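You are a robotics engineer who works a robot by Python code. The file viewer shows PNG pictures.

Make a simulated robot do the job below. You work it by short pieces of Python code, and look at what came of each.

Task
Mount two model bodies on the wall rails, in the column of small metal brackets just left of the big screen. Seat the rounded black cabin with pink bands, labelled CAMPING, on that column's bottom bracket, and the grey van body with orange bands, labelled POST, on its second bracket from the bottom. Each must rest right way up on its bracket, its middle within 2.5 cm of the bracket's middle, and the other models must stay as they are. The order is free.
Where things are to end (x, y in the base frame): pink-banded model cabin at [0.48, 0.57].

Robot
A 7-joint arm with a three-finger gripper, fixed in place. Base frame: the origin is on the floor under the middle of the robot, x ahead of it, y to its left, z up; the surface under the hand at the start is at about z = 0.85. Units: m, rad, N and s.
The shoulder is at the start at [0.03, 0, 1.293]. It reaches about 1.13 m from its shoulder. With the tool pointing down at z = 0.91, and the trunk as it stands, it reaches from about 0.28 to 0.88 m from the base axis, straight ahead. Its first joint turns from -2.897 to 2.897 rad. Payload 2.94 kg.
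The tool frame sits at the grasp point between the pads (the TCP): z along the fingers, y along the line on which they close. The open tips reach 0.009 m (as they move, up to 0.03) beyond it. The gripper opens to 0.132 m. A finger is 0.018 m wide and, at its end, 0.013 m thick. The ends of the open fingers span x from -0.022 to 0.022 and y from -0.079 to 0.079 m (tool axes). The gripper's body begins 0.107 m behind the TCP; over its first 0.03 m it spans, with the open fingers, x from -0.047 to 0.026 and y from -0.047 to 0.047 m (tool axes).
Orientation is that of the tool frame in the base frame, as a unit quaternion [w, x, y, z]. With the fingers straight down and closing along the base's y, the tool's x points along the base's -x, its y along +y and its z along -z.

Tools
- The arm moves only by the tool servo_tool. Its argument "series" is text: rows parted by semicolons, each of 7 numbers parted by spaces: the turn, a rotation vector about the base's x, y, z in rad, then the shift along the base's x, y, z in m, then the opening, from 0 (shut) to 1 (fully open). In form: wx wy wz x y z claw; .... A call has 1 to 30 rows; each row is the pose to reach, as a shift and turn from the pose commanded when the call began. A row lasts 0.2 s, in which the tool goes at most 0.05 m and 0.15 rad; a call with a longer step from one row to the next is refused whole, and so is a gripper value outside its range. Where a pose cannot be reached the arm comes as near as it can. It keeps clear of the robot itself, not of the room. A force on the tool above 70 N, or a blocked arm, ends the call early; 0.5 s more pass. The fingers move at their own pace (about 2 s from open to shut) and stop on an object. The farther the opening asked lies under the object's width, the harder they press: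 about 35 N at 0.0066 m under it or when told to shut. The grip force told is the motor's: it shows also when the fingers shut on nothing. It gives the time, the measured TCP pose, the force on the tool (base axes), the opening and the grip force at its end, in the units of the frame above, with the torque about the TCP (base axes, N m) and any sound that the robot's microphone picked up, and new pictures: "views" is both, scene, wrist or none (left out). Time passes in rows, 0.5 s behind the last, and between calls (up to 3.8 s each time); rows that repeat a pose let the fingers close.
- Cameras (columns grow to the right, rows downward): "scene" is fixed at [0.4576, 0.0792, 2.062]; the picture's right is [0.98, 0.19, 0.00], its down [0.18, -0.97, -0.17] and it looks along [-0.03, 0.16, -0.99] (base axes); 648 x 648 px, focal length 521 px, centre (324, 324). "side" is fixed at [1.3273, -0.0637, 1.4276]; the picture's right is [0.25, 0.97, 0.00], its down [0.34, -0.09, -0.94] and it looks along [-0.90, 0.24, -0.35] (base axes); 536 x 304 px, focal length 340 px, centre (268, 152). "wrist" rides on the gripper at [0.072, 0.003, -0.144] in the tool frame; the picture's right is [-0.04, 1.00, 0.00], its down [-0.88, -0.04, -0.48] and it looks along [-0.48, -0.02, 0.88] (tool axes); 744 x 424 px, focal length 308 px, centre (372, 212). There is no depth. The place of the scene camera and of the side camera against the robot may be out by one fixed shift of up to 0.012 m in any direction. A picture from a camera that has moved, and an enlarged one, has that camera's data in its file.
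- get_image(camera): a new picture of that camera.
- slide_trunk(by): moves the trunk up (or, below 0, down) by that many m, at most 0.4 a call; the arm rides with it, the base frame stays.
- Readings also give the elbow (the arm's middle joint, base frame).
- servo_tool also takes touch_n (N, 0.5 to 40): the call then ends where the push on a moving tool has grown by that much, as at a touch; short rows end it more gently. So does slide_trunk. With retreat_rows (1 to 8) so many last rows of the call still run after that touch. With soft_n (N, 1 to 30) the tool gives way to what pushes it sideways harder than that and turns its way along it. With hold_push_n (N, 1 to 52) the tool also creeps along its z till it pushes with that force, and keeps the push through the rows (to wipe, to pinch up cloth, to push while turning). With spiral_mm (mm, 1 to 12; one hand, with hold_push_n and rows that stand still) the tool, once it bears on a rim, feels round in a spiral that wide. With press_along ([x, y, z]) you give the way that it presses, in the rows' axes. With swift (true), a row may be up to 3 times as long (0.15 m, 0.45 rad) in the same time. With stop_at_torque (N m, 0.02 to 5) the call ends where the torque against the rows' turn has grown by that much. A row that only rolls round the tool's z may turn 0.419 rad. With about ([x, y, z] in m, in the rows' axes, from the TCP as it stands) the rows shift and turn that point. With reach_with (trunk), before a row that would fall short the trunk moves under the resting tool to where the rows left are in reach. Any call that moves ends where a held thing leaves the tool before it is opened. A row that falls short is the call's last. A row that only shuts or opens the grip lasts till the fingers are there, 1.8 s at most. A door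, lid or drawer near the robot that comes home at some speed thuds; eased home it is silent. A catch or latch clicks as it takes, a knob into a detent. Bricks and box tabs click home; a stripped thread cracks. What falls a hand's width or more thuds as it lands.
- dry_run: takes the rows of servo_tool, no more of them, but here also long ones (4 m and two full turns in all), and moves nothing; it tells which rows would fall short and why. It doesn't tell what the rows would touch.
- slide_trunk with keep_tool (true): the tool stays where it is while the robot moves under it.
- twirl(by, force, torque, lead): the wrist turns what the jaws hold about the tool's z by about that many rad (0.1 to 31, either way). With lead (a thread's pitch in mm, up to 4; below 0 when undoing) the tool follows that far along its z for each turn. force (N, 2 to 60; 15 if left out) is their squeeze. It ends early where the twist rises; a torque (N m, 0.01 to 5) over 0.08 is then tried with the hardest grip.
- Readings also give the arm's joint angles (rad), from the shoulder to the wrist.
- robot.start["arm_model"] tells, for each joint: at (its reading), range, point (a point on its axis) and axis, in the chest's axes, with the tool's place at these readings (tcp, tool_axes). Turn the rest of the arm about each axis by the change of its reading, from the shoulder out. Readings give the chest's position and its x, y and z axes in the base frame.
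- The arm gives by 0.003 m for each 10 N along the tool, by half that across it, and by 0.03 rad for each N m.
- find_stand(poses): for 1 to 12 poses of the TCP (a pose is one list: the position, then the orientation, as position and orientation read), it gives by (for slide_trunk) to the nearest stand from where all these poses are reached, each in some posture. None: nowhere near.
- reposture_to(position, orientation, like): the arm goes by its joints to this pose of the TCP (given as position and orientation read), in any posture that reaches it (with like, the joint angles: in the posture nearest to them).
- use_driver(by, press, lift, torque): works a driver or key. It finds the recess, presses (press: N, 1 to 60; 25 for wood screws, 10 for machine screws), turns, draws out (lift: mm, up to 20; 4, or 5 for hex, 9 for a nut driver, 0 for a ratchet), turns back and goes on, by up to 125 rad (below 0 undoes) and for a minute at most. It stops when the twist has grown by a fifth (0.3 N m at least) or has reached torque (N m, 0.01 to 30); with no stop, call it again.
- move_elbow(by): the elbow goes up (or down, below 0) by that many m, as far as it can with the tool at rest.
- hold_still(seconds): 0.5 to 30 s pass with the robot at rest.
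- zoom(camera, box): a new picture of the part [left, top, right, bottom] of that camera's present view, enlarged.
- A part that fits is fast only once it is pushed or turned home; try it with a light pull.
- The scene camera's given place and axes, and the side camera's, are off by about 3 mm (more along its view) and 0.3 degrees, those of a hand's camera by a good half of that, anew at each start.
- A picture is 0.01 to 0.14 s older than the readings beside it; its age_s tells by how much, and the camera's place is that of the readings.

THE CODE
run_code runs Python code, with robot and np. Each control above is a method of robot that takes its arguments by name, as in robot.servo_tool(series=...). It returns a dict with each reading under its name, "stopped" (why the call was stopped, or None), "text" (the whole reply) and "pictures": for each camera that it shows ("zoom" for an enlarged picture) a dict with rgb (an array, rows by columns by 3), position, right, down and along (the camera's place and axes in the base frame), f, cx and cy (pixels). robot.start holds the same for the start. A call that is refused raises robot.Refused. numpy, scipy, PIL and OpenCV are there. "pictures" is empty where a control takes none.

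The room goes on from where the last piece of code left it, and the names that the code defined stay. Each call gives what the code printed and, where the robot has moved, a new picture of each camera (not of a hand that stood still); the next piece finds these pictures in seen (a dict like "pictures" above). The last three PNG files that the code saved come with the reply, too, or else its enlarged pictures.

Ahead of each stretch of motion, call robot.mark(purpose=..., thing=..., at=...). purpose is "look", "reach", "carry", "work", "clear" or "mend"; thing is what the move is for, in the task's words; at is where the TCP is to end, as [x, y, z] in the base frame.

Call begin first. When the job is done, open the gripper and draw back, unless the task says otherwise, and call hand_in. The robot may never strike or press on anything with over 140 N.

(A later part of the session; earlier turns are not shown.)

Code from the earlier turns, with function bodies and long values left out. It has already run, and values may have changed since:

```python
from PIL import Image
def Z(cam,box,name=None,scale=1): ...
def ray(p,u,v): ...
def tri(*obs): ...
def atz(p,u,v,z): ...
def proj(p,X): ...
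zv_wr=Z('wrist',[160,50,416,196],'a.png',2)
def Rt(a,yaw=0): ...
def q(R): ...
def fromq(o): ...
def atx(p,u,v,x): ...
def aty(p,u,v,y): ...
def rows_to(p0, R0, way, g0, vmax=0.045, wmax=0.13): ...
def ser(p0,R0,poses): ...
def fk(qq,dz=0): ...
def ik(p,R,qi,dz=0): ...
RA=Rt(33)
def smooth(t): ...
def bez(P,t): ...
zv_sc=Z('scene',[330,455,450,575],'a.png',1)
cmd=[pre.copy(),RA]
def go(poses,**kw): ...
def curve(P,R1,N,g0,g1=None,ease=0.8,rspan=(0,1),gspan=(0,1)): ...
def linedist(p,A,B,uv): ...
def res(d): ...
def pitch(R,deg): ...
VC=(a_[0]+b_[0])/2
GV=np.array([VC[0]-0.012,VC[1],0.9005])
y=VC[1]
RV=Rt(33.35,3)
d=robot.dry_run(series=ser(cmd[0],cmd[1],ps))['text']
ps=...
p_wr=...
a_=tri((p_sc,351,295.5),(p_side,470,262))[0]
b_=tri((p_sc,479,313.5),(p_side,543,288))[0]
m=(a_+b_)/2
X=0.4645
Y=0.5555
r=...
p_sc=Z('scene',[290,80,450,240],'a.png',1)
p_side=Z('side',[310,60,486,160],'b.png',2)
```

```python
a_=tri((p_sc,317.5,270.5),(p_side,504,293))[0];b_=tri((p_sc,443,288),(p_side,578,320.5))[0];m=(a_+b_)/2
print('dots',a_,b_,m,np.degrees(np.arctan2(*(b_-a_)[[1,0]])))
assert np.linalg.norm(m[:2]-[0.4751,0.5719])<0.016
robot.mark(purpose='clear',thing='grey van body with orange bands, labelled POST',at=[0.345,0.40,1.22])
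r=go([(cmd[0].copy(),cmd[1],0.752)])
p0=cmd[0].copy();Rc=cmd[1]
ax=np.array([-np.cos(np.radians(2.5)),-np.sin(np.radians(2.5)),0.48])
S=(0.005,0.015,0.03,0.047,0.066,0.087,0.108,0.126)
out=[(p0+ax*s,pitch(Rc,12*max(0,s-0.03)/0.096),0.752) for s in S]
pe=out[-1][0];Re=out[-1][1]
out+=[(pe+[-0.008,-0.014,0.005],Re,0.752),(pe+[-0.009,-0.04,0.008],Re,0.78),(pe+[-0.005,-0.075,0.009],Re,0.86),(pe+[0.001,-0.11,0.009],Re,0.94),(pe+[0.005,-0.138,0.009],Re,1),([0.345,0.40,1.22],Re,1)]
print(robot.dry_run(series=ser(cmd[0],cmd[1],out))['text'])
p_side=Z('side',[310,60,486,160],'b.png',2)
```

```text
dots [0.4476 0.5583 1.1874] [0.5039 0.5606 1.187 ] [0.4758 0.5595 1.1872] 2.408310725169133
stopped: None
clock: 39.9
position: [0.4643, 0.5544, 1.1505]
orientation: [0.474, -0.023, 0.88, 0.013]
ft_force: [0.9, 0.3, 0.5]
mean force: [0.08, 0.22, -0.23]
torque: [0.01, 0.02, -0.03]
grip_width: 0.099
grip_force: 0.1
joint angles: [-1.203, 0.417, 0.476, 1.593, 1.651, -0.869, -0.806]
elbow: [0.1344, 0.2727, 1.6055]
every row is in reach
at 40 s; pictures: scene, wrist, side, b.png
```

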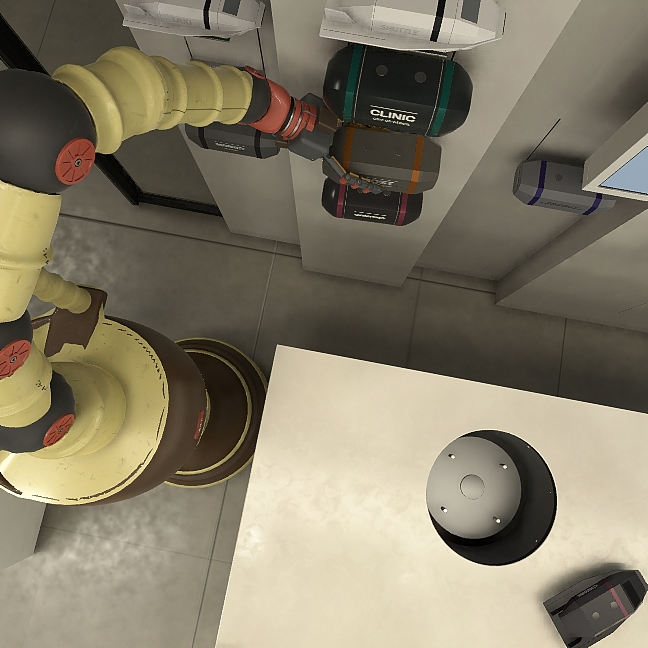

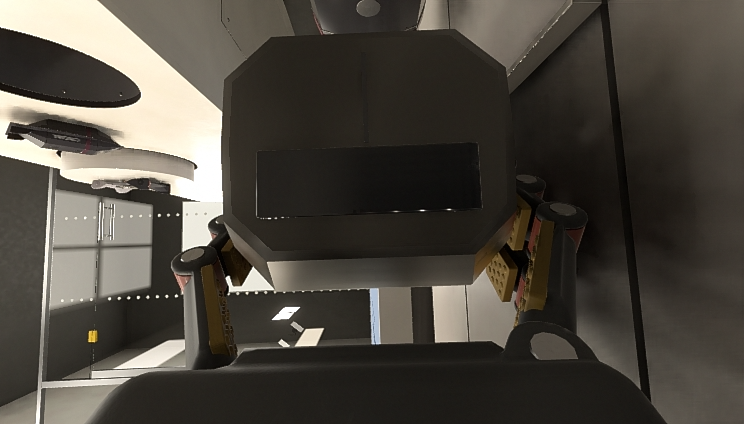

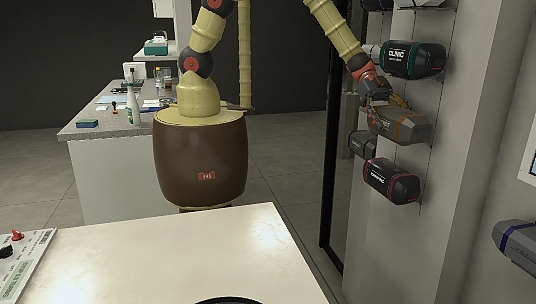

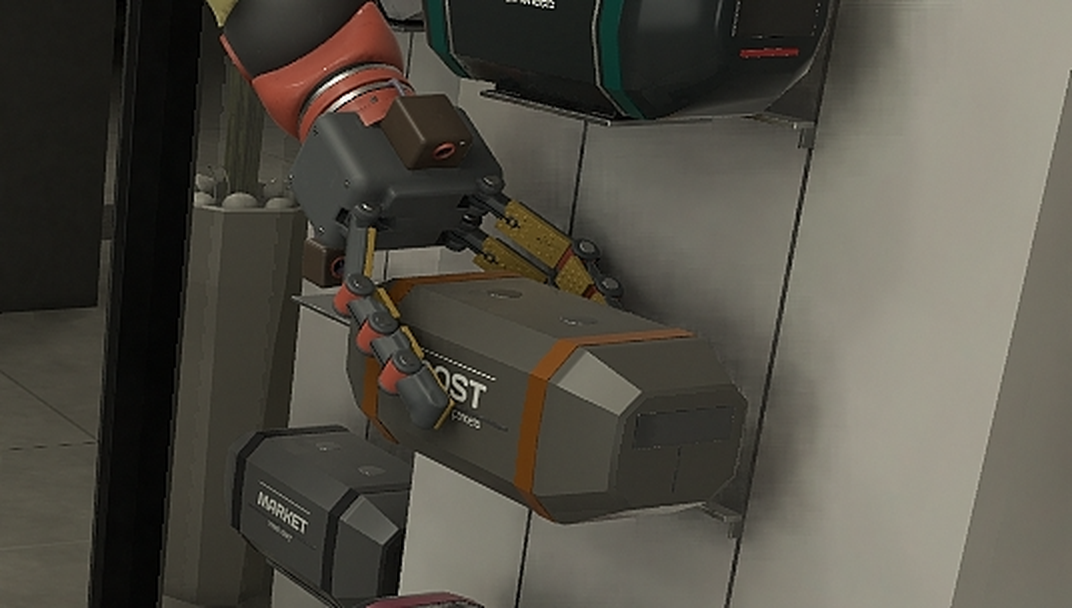

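```python
r=go(out)
f_sc=Z('scene',[290,80,450,240],'a.png',1)
f_side=Z('side',[270,30,590,212],'b.png',2)
A=robot.start['pictures']['scene']['rgb'][0:240];B=robot.get_image(camera='scene')['pictures']['scene']['rgb'][0:240]
Image.fromarray(np.vstack([A,B])).resize((1296,960),Image.LANCZOS).save('c.png')
```

```text
stopped: None
clock: 43.2
position: [0.3449, 0.397, 1.2212]
orientation: [0.379, -0.026, 0.925, 0.01]
ft_force: [-0.2, -0.2, 0.5]
torque: [0.01, 0.0, -0.03]
grip_width: 0.1315
grip_force: 0.0
joint angles: [-1.253, -0.052, 0.436, 2.075, 1.936, -0.775, -0.993]
elbow: [0.0651, 0.1062, 1.7072]
Traceback (most recent call last):
  File "code30", line 4, in <module>
    f_side=Z('side',[270,30,590,212],'b.png',2)
  File "code2", line 3, in Z
    z=robot.zoom(camera=cam,box=box)['pictures']['zoom']
      ~~~~~~~~~~^^^^^^^^^^^^^^^^^^^^
Refused: 590 is not a number from 0 to 536
at 43 s; pictures: scene, wrist, side, a.png
```

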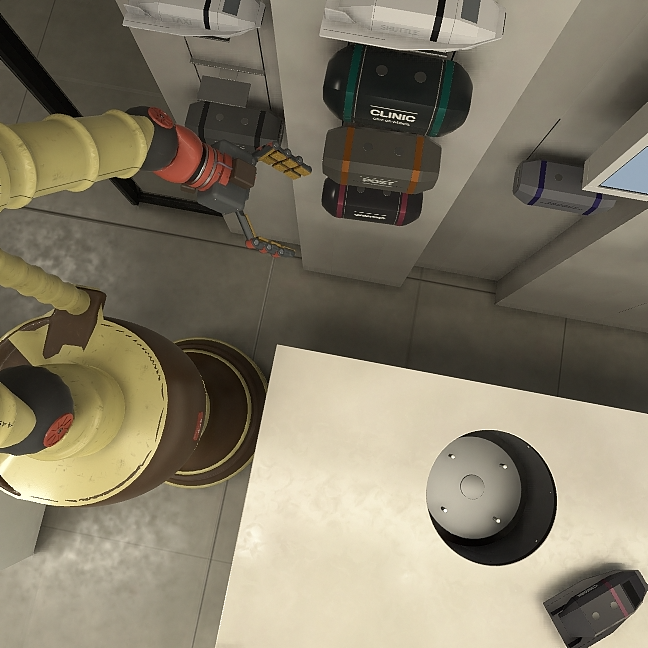

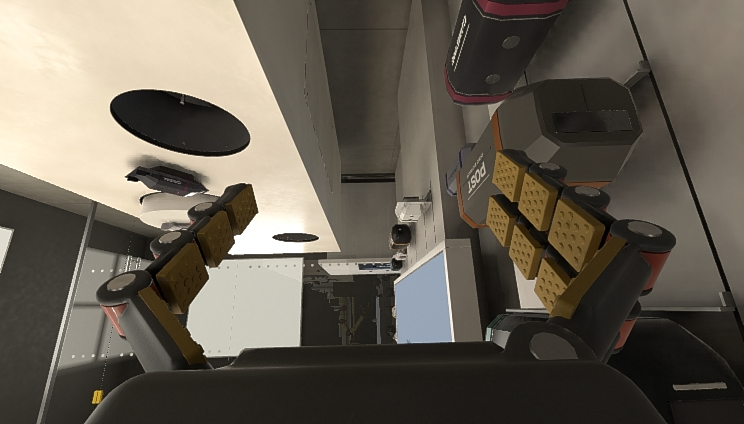

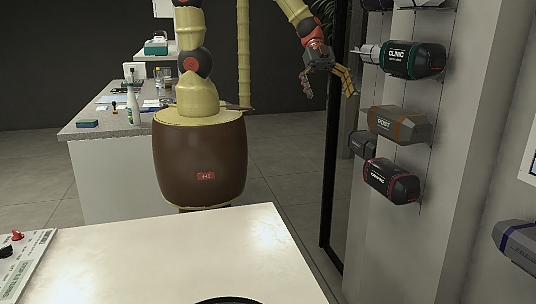

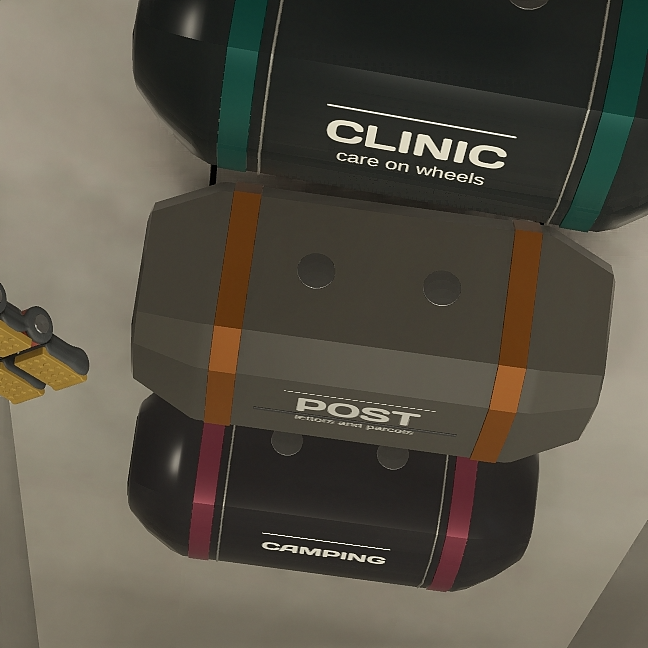

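```python
v=(atz(f_sc,316.5,271,1.1872)+atz(f_sc,442,288,1.1872))/2
c=(atz(f_sc,287,440.5,1.007)+atz(f_sc,393,454.5,1.007))/2
print('van',v,np.linalg.norm(v[:2]-[0.4751,0.5719]),'cabin',c,np.linalg.norm(c[:2]-[0.4742,0.572]))
f_side=Z('side',[216,30,536,212],'b.png',2)
A=robot.start['pictures']['scene']['rgb'][0:240];B=robot.get_image(camera='scene')['pictures']['scene']['rgb'][0:240]
Image.fromarray(np.vstack([A,B])).resize((1296,960),Image.LANCZOS).save('c.png')
```

```text
van [0.4755 0.5596 1.1872] 0.012276542411392553 cabin [0.4749 0.5603 1.007 ] 0.011705685037882002
at 43 s; pictures: b.png, c.png
```

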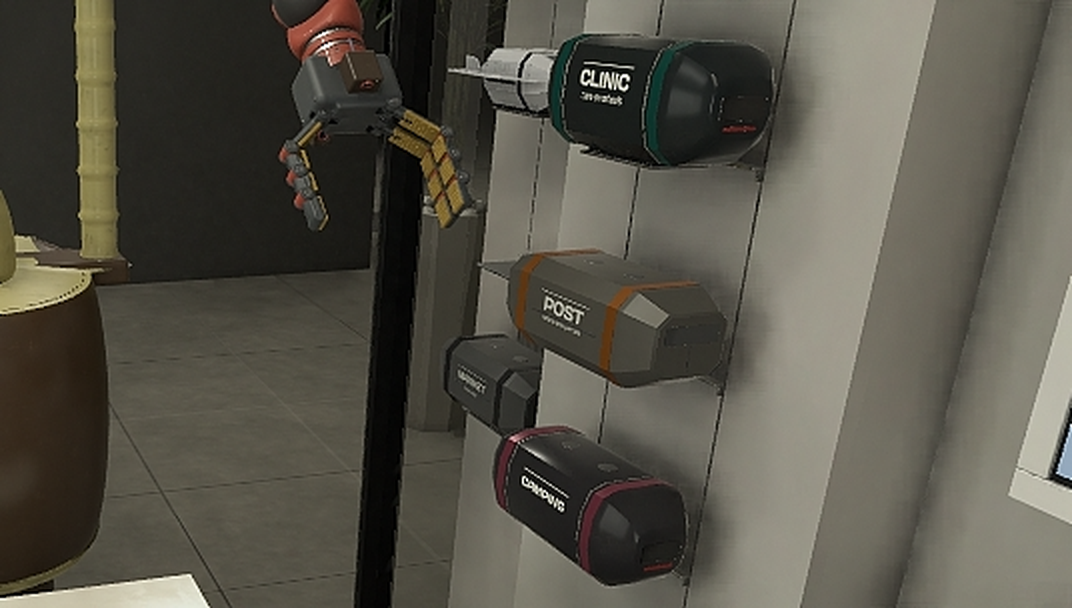

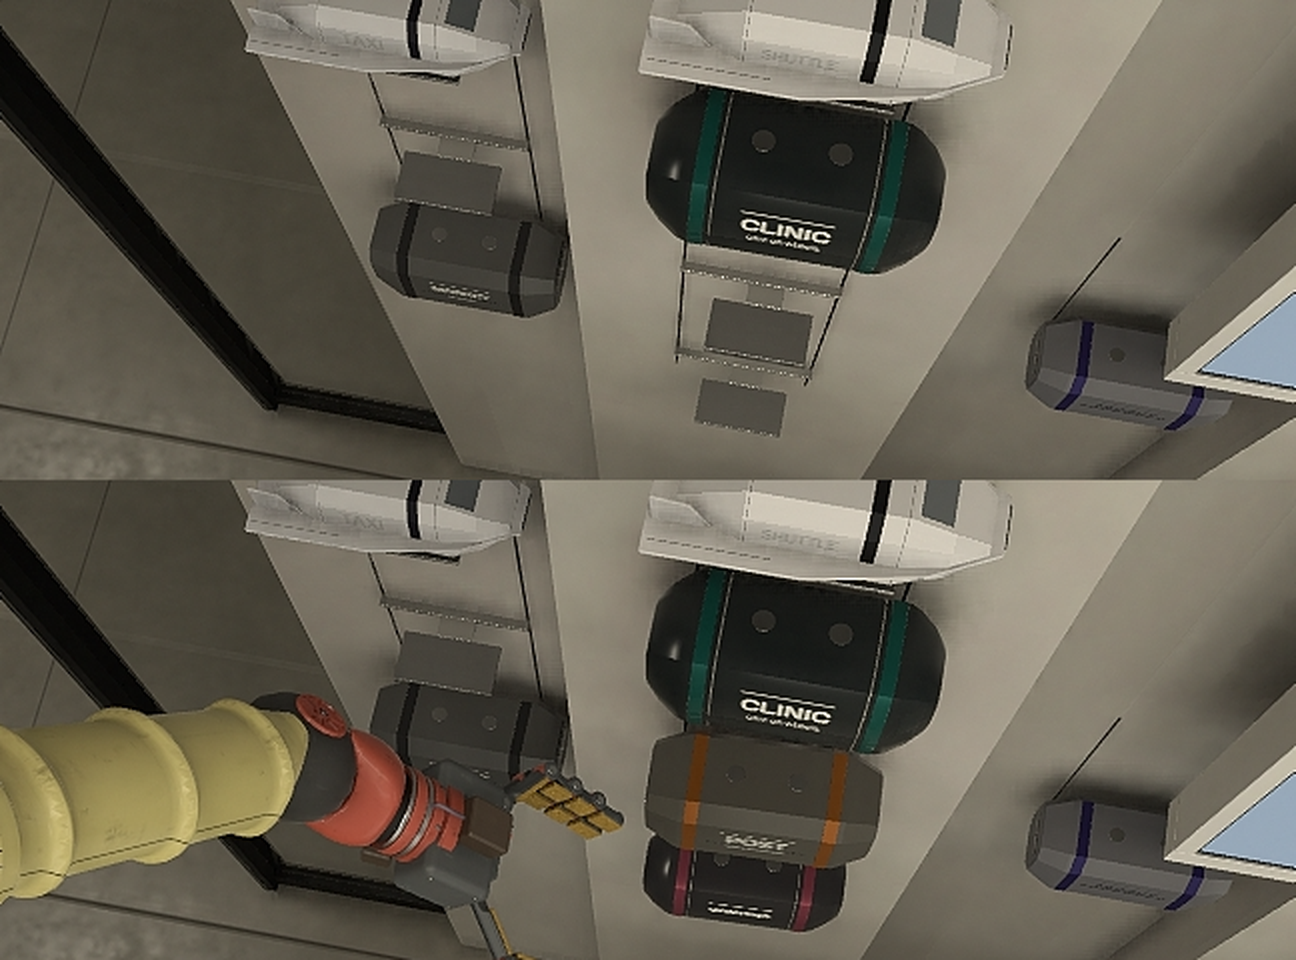

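Request:
hand_in()

```text
Handed in.
```

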